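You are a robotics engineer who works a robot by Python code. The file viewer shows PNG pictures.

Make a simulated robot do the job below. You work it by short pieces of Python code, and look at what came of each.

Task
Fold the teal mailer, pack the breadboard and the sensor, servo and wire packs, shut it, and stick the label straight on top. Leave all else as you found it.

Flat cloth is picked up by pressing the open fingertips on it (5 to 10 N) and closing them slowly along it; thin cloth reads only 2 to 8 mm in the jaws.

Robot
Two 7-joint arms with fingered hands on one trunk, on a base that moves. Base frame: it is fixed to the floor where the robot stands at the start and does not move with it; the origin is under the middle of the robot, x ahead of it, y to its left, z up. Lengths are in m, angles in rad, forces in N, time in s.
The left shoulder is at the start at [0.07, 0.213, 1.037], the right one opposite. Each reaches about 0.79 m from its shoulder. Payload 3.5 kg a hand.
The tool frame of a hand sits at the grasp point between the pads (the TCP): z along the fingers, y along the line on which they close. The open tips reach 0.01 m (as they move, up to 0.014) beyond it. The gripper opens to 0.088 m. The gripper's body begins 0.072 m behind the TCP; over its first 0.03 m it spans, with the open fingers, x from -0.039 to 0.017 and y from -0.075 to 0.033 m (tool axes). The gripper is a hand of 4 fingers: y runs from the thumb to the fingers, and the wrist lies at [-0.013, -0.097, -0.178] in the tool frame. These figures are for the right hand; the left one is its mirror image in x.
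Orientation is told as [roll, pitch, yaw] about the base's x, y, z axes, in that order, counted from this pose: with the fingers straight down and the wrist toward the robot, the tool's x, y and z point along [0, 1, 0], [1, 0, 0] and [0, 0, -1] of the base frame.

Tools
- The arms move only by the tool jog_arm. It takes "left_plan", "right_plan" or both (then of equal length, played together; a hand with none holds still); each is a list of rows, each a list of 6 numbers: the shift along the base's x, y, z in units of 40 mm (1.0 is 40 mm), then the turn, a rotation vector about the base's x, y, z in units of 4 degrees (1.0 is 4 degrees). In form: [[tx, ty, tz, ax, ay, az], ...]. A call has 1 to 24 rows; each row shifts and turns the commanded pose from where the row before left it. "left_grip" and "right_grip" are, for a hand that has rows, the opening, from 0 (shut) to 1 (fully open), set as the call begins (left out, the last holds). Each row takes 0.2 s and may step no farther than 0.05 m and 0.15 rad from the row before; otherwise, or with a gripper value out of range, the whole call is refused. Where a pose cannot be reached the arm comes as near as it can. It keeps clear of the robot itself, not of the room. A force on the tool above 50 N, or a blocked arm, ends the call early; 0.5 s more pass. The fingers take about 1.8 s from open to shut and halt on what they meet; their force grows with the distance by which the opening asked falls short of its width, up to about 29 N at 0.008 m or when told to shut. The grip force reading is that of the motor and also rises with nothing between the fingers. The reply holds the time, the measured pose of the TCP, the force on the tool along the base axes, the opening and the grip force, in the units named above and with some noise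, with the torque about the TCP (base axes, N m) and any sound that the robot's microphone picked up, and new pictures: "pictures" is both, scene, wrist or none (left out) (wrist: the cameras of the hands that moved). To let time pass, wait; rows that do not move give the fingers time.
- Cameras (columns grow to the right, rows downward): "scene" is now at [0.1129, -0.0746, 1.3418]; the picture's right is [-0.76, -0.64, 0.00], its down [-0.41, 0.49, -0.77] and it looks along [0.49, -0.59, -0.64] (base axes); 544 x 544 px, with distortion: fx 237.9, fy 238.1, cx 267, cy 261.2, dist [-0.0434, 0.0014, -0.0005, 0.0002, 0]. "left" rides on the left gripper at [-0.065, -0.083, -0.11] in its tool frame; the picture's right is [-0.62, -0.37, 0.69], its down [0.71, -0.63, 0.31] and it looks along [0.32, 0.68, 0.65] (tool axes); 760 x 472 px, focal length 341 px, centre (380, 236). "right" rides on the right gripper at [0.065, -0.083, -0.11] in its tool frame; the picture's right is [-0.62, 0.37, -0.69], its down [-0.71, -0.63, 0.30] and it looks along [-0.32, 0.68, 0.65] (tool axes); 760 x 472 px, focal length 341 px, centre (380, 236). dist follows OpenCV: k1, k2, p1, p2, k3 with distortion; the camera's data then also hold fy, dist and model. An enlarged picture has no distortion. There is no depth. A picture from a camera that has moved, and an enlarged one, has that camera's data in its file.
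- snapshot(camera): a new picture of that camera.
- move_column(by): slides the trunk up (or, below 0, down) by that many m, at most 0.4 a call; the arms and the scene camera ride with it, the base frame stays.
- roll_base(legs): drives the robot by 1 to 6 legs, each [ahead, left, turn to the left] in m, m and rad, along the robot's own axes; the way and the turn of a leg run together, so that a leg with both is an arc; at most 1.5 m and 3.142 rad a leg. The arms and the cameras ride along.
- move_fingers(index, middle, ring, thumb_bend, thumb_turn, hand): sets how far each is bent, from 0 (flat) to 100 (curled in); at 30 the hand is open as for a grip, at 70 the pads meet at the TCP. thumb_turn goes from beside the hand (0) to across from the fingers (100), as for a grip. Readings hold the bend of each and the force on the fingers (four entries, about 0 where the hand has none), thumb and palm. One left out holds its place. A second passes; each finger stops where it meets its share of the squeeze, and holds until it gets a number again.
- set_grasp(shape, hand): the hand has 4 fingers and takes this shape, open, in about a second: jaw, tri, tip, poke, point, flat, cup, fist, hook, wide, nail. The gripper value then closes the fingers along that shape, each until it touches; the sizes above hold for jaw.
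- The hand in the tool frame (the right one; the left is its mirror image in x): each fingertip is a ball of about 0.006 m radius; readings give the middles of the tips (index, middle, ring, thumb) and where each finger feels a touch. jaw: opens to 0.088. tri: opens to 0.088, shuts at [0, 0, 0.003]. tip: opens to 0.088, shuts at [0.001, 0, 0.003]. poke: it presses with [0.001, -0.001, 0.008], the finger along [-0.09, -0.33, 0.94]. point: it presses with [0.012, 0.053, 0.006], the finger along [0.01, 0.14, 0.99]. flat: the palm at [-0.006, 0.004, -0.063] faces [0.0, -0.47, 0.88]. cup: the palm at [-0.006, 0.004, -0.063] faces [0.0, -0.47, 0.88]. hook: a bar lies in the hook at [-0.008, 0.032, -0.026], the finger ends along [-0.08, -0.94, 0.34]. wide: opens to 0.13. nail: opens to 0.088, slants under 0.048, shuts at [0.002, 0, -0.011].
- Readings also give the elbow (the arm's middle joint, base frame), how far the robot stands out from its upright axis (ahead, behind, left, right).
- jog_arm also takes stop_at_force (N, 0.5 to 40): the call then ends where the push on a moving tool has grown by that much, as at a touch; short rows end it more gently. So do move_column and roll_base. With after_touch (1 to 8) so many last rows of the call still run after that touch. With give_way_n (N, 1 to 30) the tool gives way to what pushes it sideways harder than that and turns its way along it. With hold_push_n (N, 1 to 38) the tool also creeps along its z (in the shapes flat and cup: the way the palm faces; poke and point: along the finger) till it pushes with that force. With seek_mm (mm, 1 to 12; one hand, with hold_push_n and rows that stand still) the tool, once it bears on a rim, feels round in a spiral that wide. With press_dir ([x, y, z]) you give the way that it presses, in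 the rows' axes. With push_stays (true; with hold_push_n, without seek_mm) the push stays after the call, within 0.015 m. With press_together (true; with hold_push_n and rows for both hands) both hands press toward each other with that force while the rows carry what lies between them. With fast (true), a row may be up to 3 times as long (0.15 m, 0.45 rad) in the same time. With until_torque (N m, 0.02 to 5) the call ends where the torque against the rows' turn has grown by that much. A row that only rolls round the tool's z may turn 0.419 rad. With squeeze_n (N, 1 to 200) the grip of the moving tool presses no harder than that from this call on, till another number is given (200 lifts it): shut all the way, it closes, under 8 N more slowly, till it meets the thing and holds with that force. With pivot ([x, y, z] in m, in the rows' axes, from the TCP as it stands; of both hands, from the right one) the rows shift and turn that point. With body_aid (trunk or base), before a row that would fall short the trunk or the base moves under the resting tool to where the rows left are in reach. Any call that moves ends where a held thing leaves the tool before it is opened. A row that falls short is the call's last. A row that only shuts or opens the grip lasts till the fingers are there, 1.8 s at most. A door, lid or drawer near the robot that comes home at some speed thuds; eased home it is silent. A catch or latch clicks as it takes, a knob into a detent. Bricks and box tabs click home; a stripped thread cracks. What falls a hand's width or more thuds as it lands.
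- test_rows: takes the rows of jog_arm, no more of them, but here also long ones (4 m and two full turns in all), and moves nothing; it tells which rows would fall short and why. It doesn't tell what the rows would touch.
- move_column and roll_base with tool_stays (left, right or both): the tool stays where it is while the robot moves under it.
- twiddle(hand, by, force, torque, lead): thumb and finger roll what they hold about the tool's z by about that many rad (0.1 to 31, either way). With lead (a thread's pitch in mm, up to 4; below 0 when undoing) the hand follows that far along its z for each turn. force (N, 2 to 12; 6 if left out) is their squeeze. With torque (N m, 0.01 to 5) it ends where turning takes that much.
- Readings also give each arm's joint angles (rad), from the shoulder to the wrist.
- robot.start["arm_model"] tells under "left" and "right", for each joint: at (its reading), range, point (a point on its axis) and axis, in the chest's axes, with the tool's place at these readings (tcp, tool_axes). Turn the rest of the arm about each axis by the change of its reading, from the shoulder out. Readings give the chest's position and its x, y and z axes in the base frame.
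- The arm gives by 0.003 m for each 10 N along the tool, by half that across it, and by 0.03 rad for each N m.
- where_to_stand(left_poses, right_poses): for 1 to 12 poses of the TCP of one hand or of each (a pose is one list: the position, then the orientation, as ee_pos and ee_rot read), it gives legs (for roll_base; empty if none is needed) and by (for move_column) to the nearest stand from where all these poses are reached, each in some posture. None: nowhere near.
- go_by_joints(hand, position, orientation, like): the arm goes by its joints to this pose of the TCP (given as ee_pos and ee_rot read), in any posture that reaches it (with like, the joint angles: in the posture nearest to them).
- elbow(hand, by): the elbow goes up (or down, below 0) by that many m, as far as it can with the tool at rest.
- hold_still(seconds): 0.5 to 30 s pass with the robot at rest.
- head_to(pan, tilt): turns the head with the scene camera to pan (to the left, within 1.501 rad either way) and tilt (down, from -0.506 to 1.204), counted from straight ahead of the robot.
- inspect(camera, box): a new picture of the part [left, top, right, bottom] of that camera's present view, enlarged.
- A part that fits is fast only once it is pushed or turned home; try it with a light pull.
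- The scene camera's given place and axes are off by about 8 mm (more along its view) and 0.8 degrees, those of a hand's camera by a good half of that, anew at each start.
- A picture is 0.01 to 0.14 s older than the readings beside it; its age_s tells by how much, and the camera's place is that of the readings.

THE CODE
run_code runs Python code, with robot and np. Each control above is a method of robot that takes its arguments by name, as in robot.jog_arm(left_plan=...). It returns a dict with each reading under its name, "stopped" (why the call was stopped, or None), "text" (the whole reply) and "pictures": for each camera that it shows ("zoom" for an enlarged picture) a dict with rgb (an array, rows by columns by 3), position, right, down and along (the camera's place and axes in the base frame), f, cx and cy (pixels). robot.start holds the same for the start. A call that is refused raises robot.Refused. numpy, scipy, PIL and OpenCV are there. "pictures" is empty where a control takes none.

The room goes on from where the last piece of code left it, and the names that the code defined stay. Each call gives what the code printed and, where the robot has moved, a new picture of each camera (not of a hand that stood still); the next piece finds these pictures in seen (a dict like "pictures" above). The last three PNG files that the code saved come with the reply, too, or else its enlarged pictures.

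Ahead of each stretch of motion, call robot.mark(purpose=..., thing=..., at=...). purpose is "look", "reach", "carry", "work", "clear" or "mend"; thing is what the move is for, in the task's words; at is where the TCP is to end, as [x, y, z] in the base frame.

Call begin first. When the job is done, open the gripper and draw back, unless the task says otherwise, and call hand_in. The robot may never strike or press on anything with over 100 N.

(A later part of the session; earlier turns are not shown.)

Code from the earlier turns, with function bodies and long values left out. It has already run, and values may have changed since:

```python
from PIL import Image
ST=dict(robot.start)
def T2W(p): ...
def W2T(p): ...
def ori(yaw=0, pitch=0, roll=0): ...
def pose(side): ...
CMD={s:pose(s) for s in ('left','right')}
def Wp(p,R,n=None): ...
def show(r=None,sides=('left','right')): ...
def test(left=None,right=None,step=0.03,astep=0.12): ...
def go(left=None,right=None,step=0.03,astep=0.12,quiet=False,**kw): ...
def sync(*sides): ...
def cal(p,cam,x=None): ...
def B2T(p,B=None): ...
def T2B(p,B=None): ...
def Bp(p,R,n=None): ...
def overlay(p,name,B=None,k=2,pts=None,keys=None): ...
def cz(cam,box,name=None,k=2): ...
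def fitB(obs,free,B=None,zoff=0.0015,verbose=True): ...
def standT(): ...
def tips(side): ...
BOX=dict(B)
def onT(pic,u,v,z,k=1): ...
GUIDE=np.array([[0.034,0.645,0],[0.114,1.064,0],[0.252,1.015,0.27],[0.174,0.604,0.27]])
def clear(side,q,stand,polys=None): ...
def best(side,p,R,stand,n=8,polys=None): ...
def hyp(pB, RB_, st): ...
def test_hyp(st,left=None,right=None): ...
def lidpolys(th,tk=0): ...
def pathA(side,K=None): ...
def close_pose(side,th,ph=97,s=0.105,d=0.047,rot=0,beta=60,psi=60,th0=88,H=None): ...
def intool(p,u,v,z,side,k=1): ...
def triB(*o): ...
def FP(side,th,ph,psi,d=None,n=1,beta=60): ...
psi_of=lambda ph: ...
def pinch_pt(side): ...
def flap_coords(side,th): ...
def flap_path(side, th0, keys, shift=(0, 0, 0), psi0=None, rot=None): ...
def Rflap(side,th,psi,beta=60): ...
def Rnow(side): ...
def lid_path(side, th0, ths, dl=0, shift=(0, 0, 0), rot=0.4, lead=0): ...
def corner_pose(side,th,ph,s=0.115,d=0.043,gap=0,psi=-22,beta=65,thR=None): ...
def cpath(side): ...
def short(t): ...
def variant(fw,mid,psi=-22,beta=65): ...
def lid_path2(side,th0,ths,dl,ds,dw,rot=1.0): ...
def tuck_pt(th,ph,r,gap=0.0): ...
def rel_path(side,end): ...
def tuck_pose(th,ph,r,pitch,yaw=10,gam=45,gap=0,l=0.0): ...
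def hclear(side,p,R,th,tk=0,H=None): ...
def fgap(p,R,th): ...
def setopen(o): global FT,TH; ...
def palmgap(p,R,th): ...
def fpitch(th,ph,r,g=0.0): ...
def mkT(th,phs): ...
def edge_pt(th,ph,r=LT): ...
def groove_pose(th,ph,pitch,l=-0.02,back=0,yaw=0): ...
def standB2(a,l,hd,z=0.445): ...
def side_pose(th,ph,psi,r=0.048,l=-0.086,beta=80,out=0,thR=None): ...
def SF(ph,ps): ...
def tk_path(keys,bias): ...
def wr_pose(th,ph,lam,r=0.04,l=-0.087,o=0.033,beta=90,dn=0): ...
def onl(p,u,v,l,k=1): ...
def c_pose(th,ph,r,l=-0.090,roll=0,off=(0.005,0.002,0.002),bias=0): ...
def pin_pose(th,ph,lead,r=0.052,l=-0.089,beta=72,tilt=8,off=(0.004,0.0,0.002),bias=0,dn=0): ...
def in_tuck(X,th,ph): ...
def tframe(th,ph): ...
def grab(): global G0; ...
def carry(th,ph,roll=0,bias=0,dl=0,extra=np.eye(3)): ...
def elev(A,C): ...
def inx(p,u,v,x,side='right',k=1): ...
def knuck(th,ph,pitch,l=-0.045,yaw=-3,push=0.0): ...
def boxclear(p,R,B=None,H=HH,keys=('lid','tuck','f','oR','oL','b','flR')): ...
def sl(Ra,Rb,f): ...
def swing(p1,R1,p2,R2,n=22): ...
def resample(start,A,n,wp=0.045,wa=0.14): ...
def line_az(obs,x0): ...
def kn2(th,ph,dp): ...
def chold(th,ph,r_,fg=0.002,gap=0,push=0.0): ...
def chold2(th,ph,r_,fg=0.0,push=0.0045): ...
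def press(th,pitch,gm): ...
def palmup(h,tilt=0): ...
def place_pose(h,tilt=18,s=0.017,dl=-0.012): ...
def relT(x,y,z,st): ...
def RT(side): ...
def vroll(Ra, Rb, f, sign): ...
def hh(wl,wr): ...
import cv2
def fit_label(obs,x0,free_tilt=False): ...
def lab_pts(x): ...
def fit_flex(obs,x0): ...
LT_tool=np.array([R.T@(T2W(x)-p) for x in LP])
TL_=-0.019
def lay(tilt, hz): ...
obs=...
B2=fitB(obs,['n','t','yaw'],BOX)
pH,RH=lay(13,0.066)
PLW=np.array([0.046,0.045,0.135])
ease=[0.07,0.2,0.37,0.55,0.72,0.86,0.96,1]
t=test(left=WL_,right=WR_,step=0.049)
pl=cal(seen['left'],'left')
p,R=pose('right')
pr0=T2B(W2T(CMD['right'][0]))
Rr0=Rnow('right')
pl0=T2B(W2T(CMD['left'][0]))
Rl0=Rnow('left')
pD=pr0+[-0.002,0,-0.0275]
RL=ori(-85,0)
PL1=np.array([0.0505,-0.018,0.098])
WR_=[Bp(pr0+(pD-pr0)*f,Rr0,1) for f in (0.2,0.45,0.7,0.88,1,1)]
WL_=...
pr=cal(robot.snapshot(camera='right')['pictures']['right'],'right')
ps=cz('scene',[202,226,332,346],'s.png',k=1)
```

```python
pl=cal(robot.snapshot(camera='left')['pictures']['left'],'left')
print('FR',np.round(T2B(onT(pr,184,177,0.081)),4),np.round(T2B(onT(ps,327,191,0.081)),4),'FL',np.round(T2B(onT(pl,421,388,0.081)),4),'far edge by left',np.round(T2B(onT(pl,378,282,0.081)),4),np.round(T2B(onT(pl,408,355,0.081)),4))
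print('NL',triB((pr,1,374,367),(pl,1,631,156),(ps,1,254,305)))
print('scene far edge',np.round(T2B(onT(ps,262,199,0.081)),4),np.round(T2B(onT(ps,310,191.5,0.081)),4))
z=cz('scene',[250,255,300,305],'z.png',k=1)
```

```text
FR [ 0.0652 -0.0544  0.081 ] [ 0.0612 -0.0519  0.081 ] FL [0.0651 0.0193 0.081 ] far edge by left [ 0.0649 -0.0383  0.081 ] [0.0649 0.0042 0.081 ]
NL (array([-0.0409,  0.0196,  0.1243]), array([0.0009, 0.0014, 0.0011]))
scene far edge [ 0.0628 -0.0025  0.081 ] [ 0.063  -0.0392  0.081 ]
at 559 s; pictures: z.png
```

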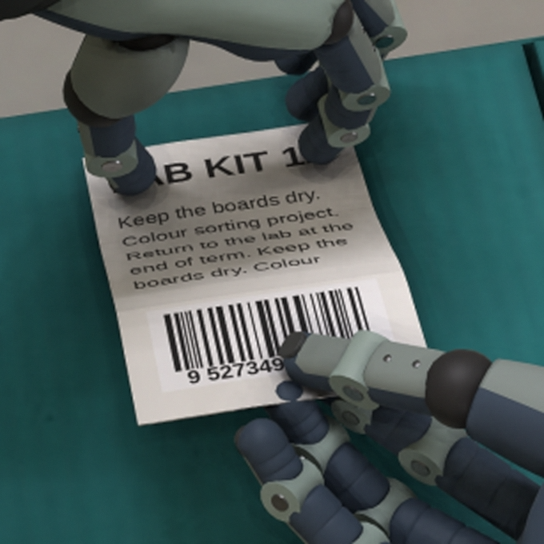

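```python
PL2=np.array([0.052,-0.018,0.0905])
robot.mark(purpose='work',thing='label',at=[float(x) for x in T2W(B2T(PL2))])
r=go(left=[Bp(PL2,RL,2),Bp(PL2,RL,4)],hold_push_n=5,push_stays=True)
show(sides=('right',));print(np.round(tips('left'),4))
z=cz('scene',[250,255,300,305],'z.png',k=1)
pr=cal(robot.snapshot(camera='right')['pictures']['right'],'right');Image.fromarray(pr['rgb']).save('r.png')
```

```text
left T [0.1602 0.1592 0.0915] rpy [ -0.3  -0.3 -78.7] err [ 1.7 -1.1  1. ] F [-1.4  0.9  4.9] w 0.0391 ff [3.8, 0.1, 0.0, 0.0, 1.0, 0.0] q [ 1.78  0.02  0.54  1.36 -0.1  -0.29 -1.31] elb [0.01 0.41 0.48]
  + left_mean force [-1.5, 0.69, 6.56]
  + left_still pressing with 5
  + left_touch [[-0.0074, 0.0279, 0.01], None, None, [-0.0024, -0.0299, 0.0096]]
  + right_mean force [1.45, 0.13, -1.76]
  + right_touch [[0.0043, -0.0023, 0.0044], [-0.0089, -0.0031, 0.0033], None, [-0.0005, -0.0035, 0.0019]]
  + left joints allow a turn about the tool's z of [1.047, -2.094]
right T [0.0743 0.1418 0.1195] rpy [ -37.5   77.1 -167.3] err [0.5 0.8 2.2] F [ 1.3  1.2 -1.6] w 0.0002 ff [6.3, 1.8, 0.0, 0.0, 7.4, 0.0] q [1.26 0.93 1.24 2.19 0.32 0.48 1.56] elb [-0.08 -0.23  0.38]
[[ 0.0503 -0.0451  0.0873]
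 [ 0.0648 -0.0443  0.0882]
 [ 0.0788 -0.043   0.0915]
 [ 0.0525  0.0071  0.0883]]
at 561 s; pictures: scene, left, z.png, r.png
```

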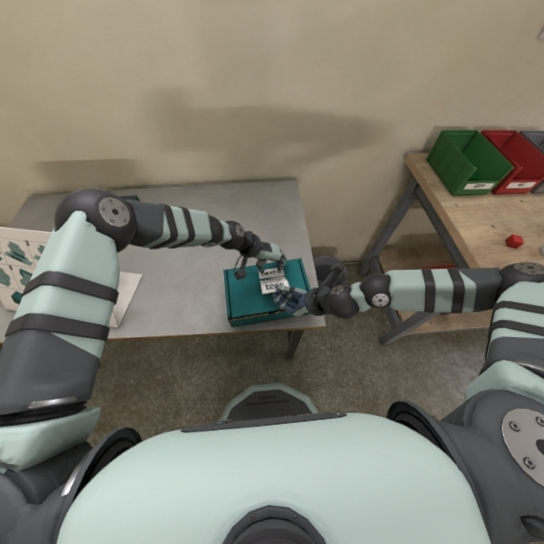

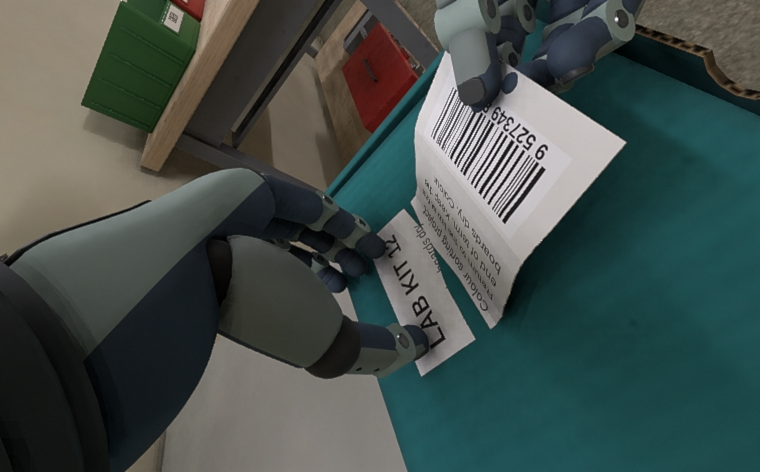

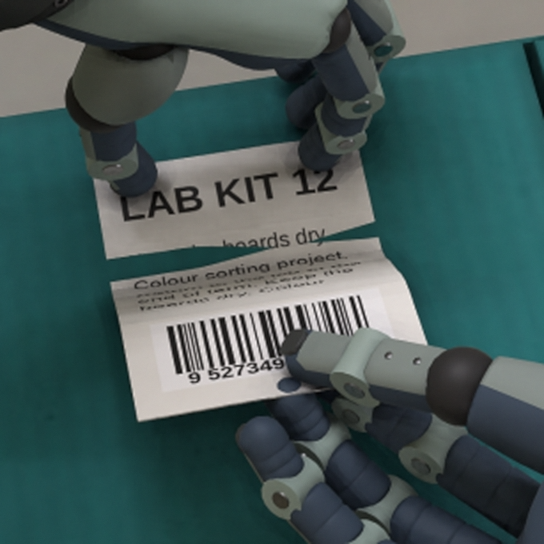

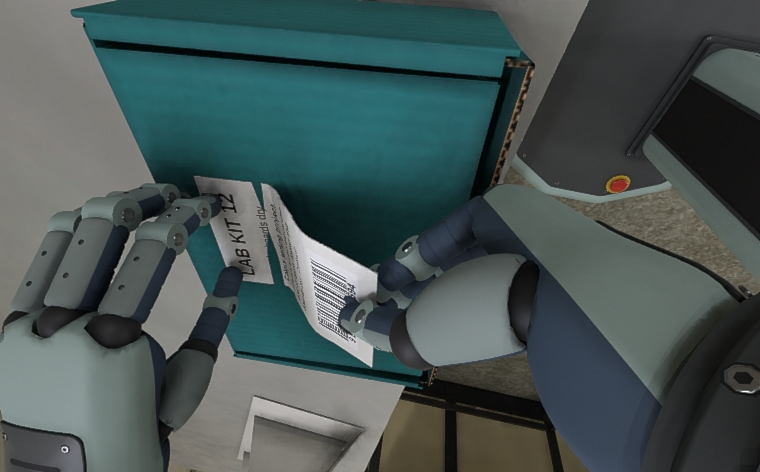

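```python
pr0=T2B(W2T(CMD['right'][0]));Rr0=Rnow('right')
WR_=[Bp(pr0+[0.001,0,0.001],Rr0,2)]+[Bp(pr0+np.array(d),Rr0,1) for d in([-0.005,-0.003,0.002],[-0.015,-0.01,0.003],[-0.03,-0.025,0.006],[-0.045,-0.05,0.014],[-0.055,-0.085,0.028],[-0.06,-0.115,0.04],[-0.06,-0.13,0.046])]
t=test(right=WR_,step=0.049)
if 'every row' in t['text']:
    robot.mark(purpose='clear',thing='label',at=[float(x) for x in WR_[-1][0]])
    r=go(right=WR_,right_grip=0.011/0.088,step=0.049);show(sides=('left',));print(np.round(tips('left'),4))
    z=cz('scene',[250,255,300,305],'z.png',k=1)
    pl=cal(robot.snapshot(camera='left')['pictures']['left'],'left');Image.fromarray(pl['rgb']).save('l.png')
```

```text
TEST {'right': 9} every row is in reach
right fingertips at the last pose, as now bent (base frame): [[0.207, -0.966, 0.941], [0.201, -0.955, 0.943], [0.193, -0.944, 0.948], [0.206, -0.963, 0.95]]
right T [0.0285 0.0076 0.1643] rpy [ -37.4   77.2 -167.4] err [0.1 2.4 1. ] F [ 0.5 -0.4  0.4] w 0.0128 ff [0.1, 0.1, 0.0, 0.1, 0.0, 0.0] q [1.42 1.53 1.19 2.38 0.44 0.14 1.35] elb [-0.23 -0.31  0.43]
  + left_still pressing with 5
  + left_touch [[-0.0077, 0.0266, 0.0103], None, None, [-0.003, -0.0301, 0.0104]]
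  + right joints allow a turn about the tool's z of [1.745, -0.698]
left T [0.1606 0.1589 0.0911] rpy [ -0.2  -0.2 -78.7] err [ 0.5 -0.4 -0.4] F [-1.7  0.7  5.5] w 0.0403 ff [2.8, 0.0, 0.0, 0.0, 2.6, 0.1] q [ 1.77  0.02  0.54  1.35 -0.1  -0.29 -1.31] elb [0.01 0.4  0.48]
[[ 0.0511 -0.0462  0.0882]
 [ 0.0652 -0.0447  0.0878]
 [ 0.0792 -0.0434  0.0911]
 [ 0.0515  0.0064  0.0888]]
at 566 s; pictures: scene, right, z.png, l.png
```

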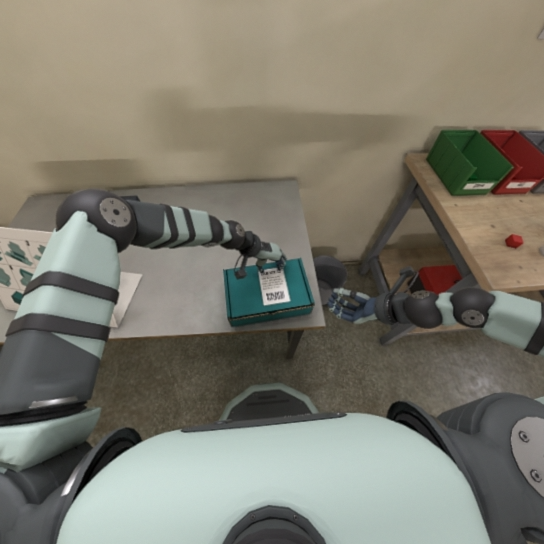

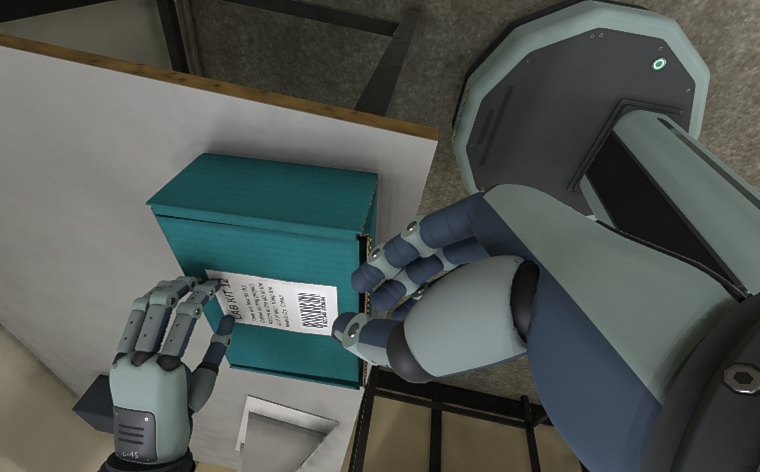

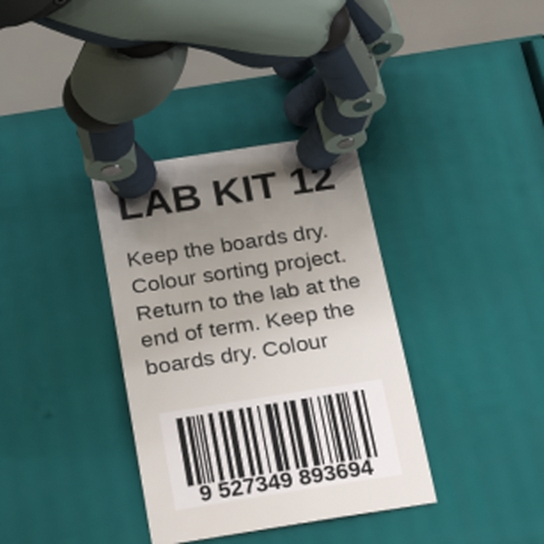

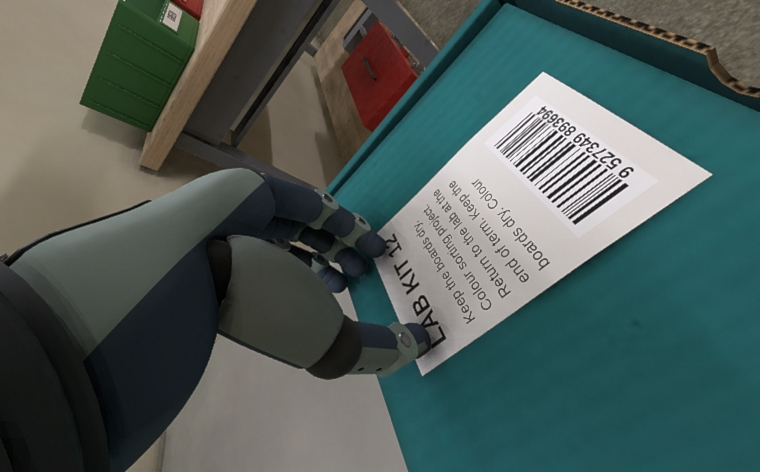

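```python
print([np.round(T2B(onT(pl,*uv,0.0805)),4).tolist() for uv in((422,376),(713,175),(543,72))])
sync('left');pc=T2B(W2T(CMD['left'][0]));Rl=Rnow('left')
robot.mark(purpose='work',thing='label',at=[float(x) for x in CMD['left'][0]])
r=go(left=[Bp(pc,Rl,4)],hold_push_n=9)
for a_,z_ in((-0.001,0.0905),(-0.041,0.0898)):
    pc=T2B(W2T(CMD['left'][0]));tg=np.array([a_,-0.018,z_])
    robot.mark(purpose='work',thing='label',at=[float(x) for x in T2W(B2T(tg))])
    r=go(left=[Bp(pc+[-0.001,0,0.008],RL,1),Bp((pc+tg)/2+[0,0,0.012],RL,1),Bp(tg+[0.001,0,0.008],RL,1),Bp(tg+[0,0,0.002],RL,1)],quiet=True)
    if r['stopped']: show(r);break
    r=go(left=[Bp(tg,RL,1),Bp(tg,RL,4)],hold_push_n=9);print(np.round(tips('left'),4))
    if r['stopped']: break
z=cz('scene',[245,255,305,315],'z.png',k=1)
```

```text
[[0.0609, 0.0175, 0.0805], [-0.0534, 0.0195, 0.0805], [-0.0538, -0.0557, 0.0805]]
left T [0.1608 0.1597 0.0911] rpy [  0.1  -0.4 -78.8] err [0.2 0.8 0. ] F [-0.6 -0.   9.4] w 0.0399 ff [6.2, 2.5, 0.1, 0.0, 0.5, 0.1] q [ 1.77  0.02  0.54  1.35 -0.11 -0.29 -1.31] elb [0.01 0.4  0.48]
  + left_mean force [0.28, 0.11, 8.13]
  + left_touch [[-0.0081, 0.0278, 0.0093], [0.0113, 0.0245, 0.0099], None, [-0.0045, -0.0301, 0.0103]]
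  + right_mean force [-0.03, -0.16, -0.14]
  + left joints allow a turn about the tool's z of [1.047, -2.094]
left T [0.1052 0.1528 0.0885] rpy [  0.2  -0.2 -78.6] err [-0.6 -1.7 -2. ] F [-0.1  0.6 10.6] w 0.04 ff [2.5, 4.9, 0.0, 0.1, 2.5, 0.0] q [ 1.84  0.03  0.54  1.61 -0.1  -0.09 -1.3 ] elb [0.   0.41 0.5 ]
  + left_mean force [-0.62, 0.78, 8.87]
  + left_touch [[-0.0077, 0.0269, 0.0093], [0.0117, 0.0248, 0.009], None, [-0.0029, -0.03, 0.0104]]
  + right_mean force [0.09, 0.03, 0.03]
  + left joints allow a turn about the tool's z of [1.745, -1.92]
[[-0.0048 -0.0468  0.0854]
 [ 0.0099 -0.0436  0.0855]
 [ 0.0235 -0.0433  0.0887]
 [-0.0044  0.0069  0.0865]]
left T [0.0663 0.1502 0.0872] rpy [ -0.2   0.1 -78.7] err [ 0.3  0.  -2.6] F [-0.5 -0.4  7.8] w 0.04 ff [1.9, 5.2, 0.0, 0.0, 0.8, 0.1] q [ 1.87  0.03  0.54  1.76 -0.1   0.04 -1.29] elb [0.01 0.41 0.51]
  + left_mean force [-0.58, 0.49, 8.63]
  + left_touch [[-0.0075, 0.0268, 0.0104], [0.0119, 0.0243, 0.0083], None, [-0.0031, -0.0298, 0.0101]]
  + right_mean force [0.02, 0.22, -0.02]
  + left joints allow a turn about the tool's z of [1.745, -1.745]
[[-0.0436 -0.0444  0.0841]
 [-0.0296 -0.0413  0.0849]
 [-0.0154 -0.0418  0.0871]
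 [-0.0433  0.0085  0.0853]]
at 572 s; pictures: scene, left, z.png
```

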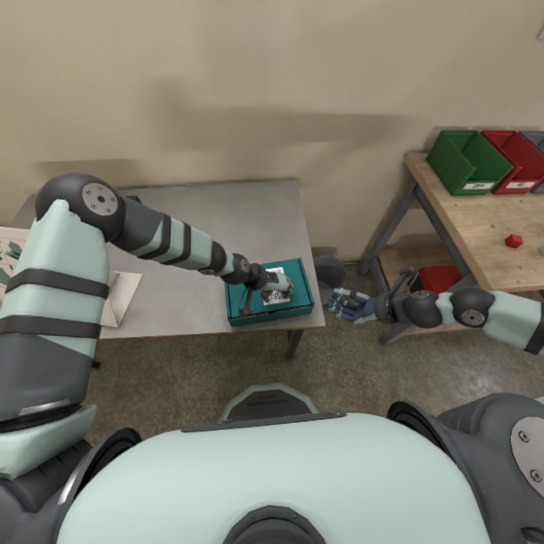

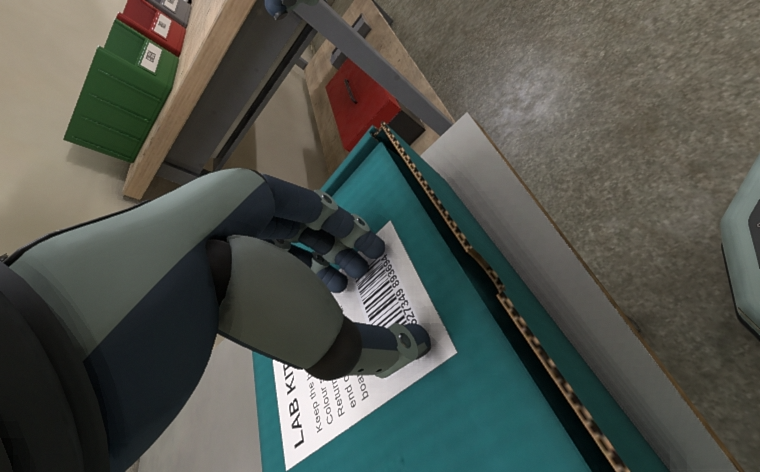

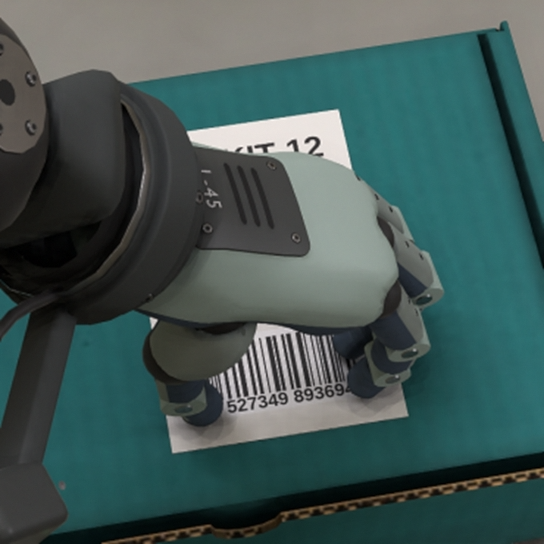

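```python
sync();pl0=W2T(CMD['left'][0]);pr0=W2T(CMD['right'][0]);Rl=RT('left');Rr=RT('right')
plE=np.array([0.04,0.34,0.23]);prE=pr0+[0.045,-0.05,0.045]
pl1=pl0+[0,0.002,0.02]
fs=[(0.08,0.25),(0.25,0.52),(0.48,0.75),(0.72,0.9),(0.91,0.98),(1,1)]
WL_=[Wp(pl1+(plE-pl1)*np.array([f,f,g]),Rl,1) for f,g in fs];WR_=[Wp(pr0+(prE-pr0)*np.array([f,f,g]),Rr,1) for f,g in fs]
t=test(left=[Wp(pl1,Rl,1)]+WL_,right=[Wp(pr0,Rr,1)]+WR_,step=0.049)
print(best('left',plE,Rl,standT(),6))
if 'every row' in t['text']:
    robot.mark(purpose='clear',thing='teal mailer with its label',at=[float(x) for x in T2W(plE)])
    r=go(left=[Wp(pl1,Rl,1)],quiet=True)
    r=go(left=WL_,right=WR_,left_grip=1,right_grip=1,step=0.049)
    print(clear('left',np.array(ST['left_joint angles']),standT()))
    ps=cz('scene',[212,236,322,336],'s.png',k=1)
```

```text
TEST {'left': 9, 'right': 9} every row is in reach
left fingertips at the last pose, as now bent (base frame): [[0.317, -0.677, 1.003], [0.331, -0.678, 1.003], [0.345, -0.681, 1.006], [0.33, -0.625, 1.004]]
right fingertips at the last pose, as now bent (base frame): [[0.231, -1.028, 0.977], [0.223, -1.015, 0.978], [0.215, -1.005, 0.981], [0.233, -1.025, 1.001]]
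[(np.float64(0.217), 0.34, 2.17, [-0.12, 0.62, 0.57]), (np.float64(0.217), 0.34, 2.17, [-0.12, 0.62, 0.57])]
left T [0.0389 0.3445 0.2265] rpy [ -0.2   0.3 -78.5] err [-1.1  4.5 -3.5] F [ 0.7 -0.2 -0.7] w 0.0834 ff [0.1, 0.0, 0.0, 0.1, 0.0, 0.0] q [ 2.5   0.56  0.19  2.19 -0.08 -0.32 -1.56] elb [-0.12  0.56  0.63]
right T [ 0.0727 -0.0435  0.2089] rpy [ -37.4   76.9 -167.3] err [-0.5 -1.  -0.2] F [ 1.5  0.8 -0.4] w 0.0871 ff [0.0, 0.0, 0.0, 0.0, 0.0, 0.0] q [ 1.58  1.59  1.32  2.23  0.67 -0.13  1.41] elb [-0.25 -0.32  0.44]
  + left joints allow a turn about the tool's z of [1.92, -1.92]
  + right joints allow a turn about the tool's z of [1.745, -4.712]
0.21333817889892875
at 575 s; pictures: scene, right, left, s.png
```

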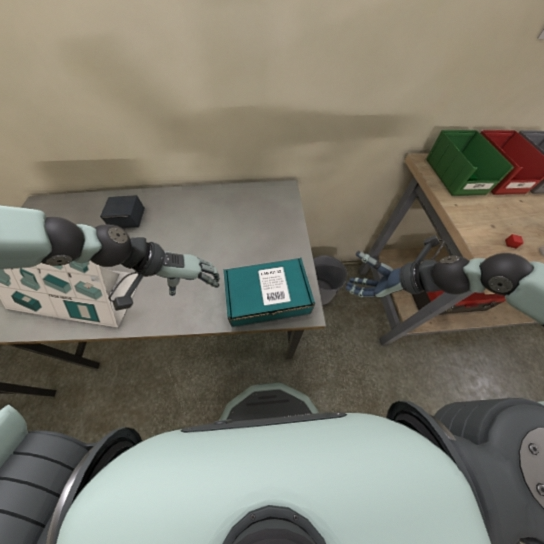

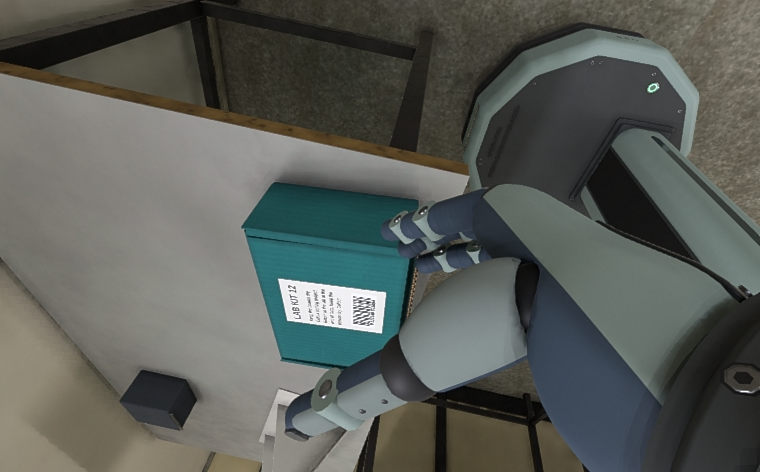

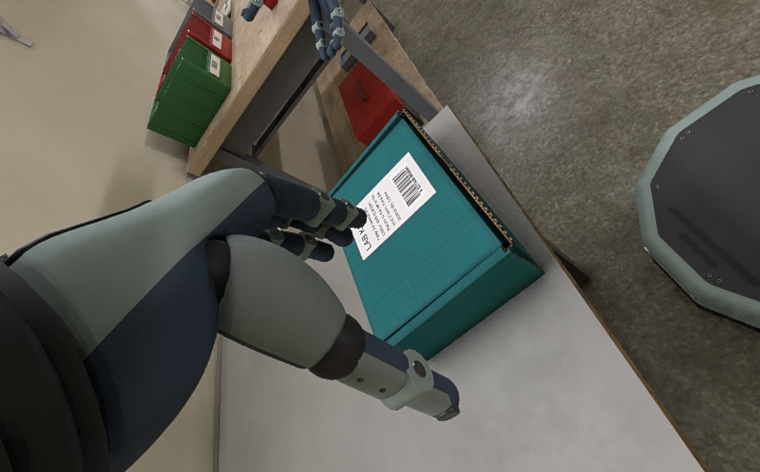

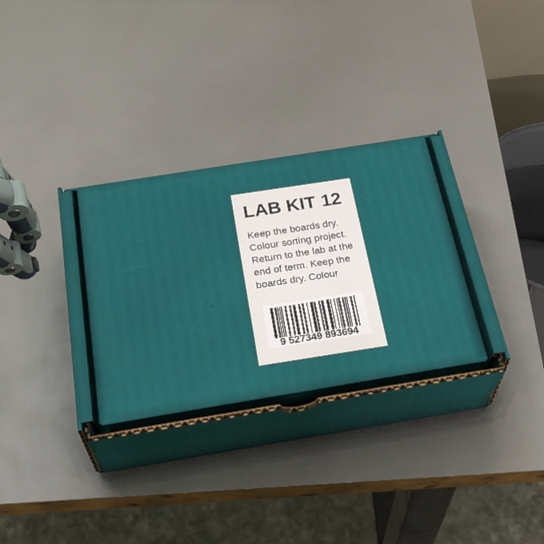

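```python
H=cv2.getPerspectiveTransform(np.float32([(77,189),(426,137),(486,354),(100,425)]),np.float32([[0.0815,0.1128],[0.0815,-0.1128],[-0.074,-0.1128],[-0.074,0.1128]]))
g=cv2.perspectiveTransform(np.float32([[(231,195),(349,178),(387,345),(259,365)]]),H)[0];print(np.round(g,4),g.mean(0))
print('skew deg',[round(float(np.degrees(np.arctan2((g[a]-g[b])[1],(g[a]-g[b])[0]))),1) for a,b in((0,3),(1,2))])
pf=cal(robot.snapshot(camera='scene')['pictures']['scene'],'scene')
overlay(pf,'o.png',False,k=2,pts=list(GUIDE)+[[0.438,0.669,0.075],[0.55,0.671,0.07],[0.55,0.79,0.07]])
zr=cz('right',[225,165,445,385],'zr.png',k=1);zl=cz('left',[380,95,560,330],'zl.png',k=1)
```

```text
[[ 0.0603  0.0193]
 [ 0.0595 -0.0566]
 [-0.0573 -0.0561]
 [-0.0555  0.0201]] [ 0.0018 -0.0183]
skew deg [-0.4, -0.2]
at 575 s; pictures: o.png, zr.png, zl.png
```

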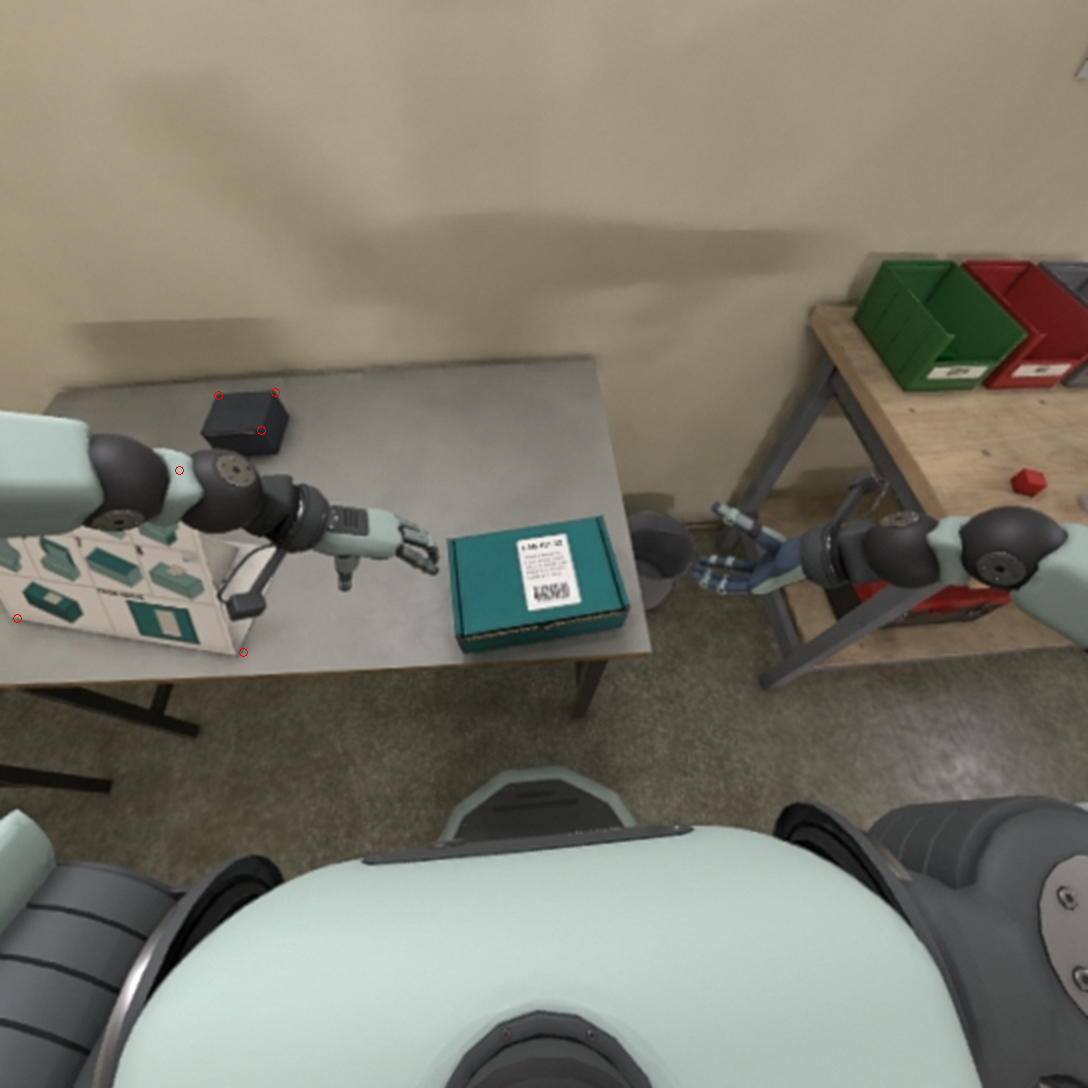

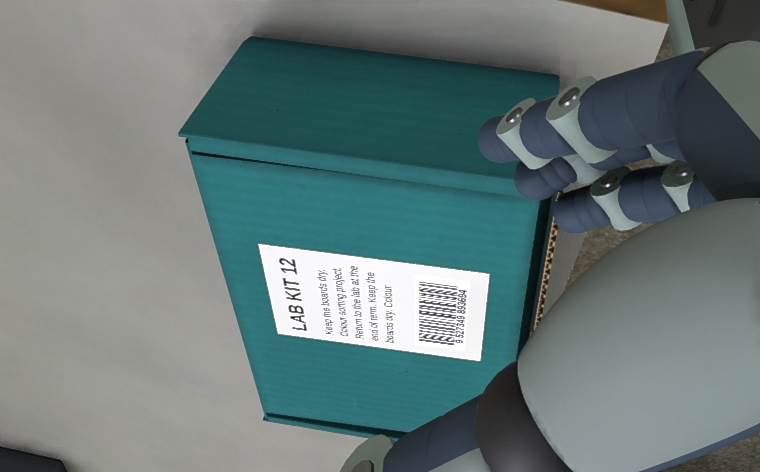

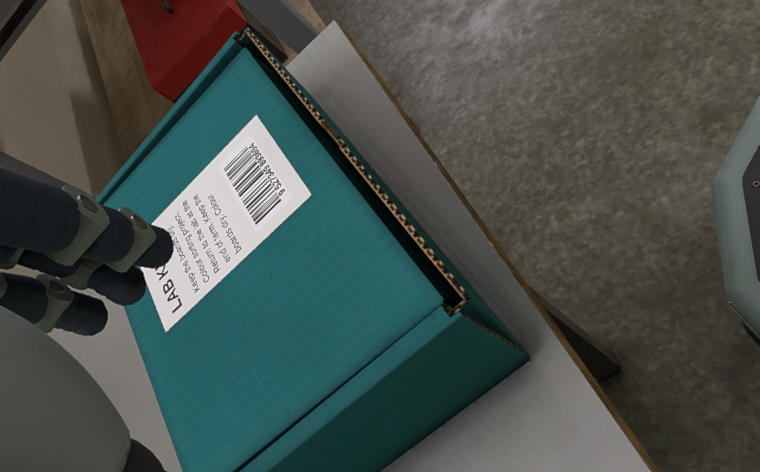

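Request:
hand_in()

```text
Handed in.
```

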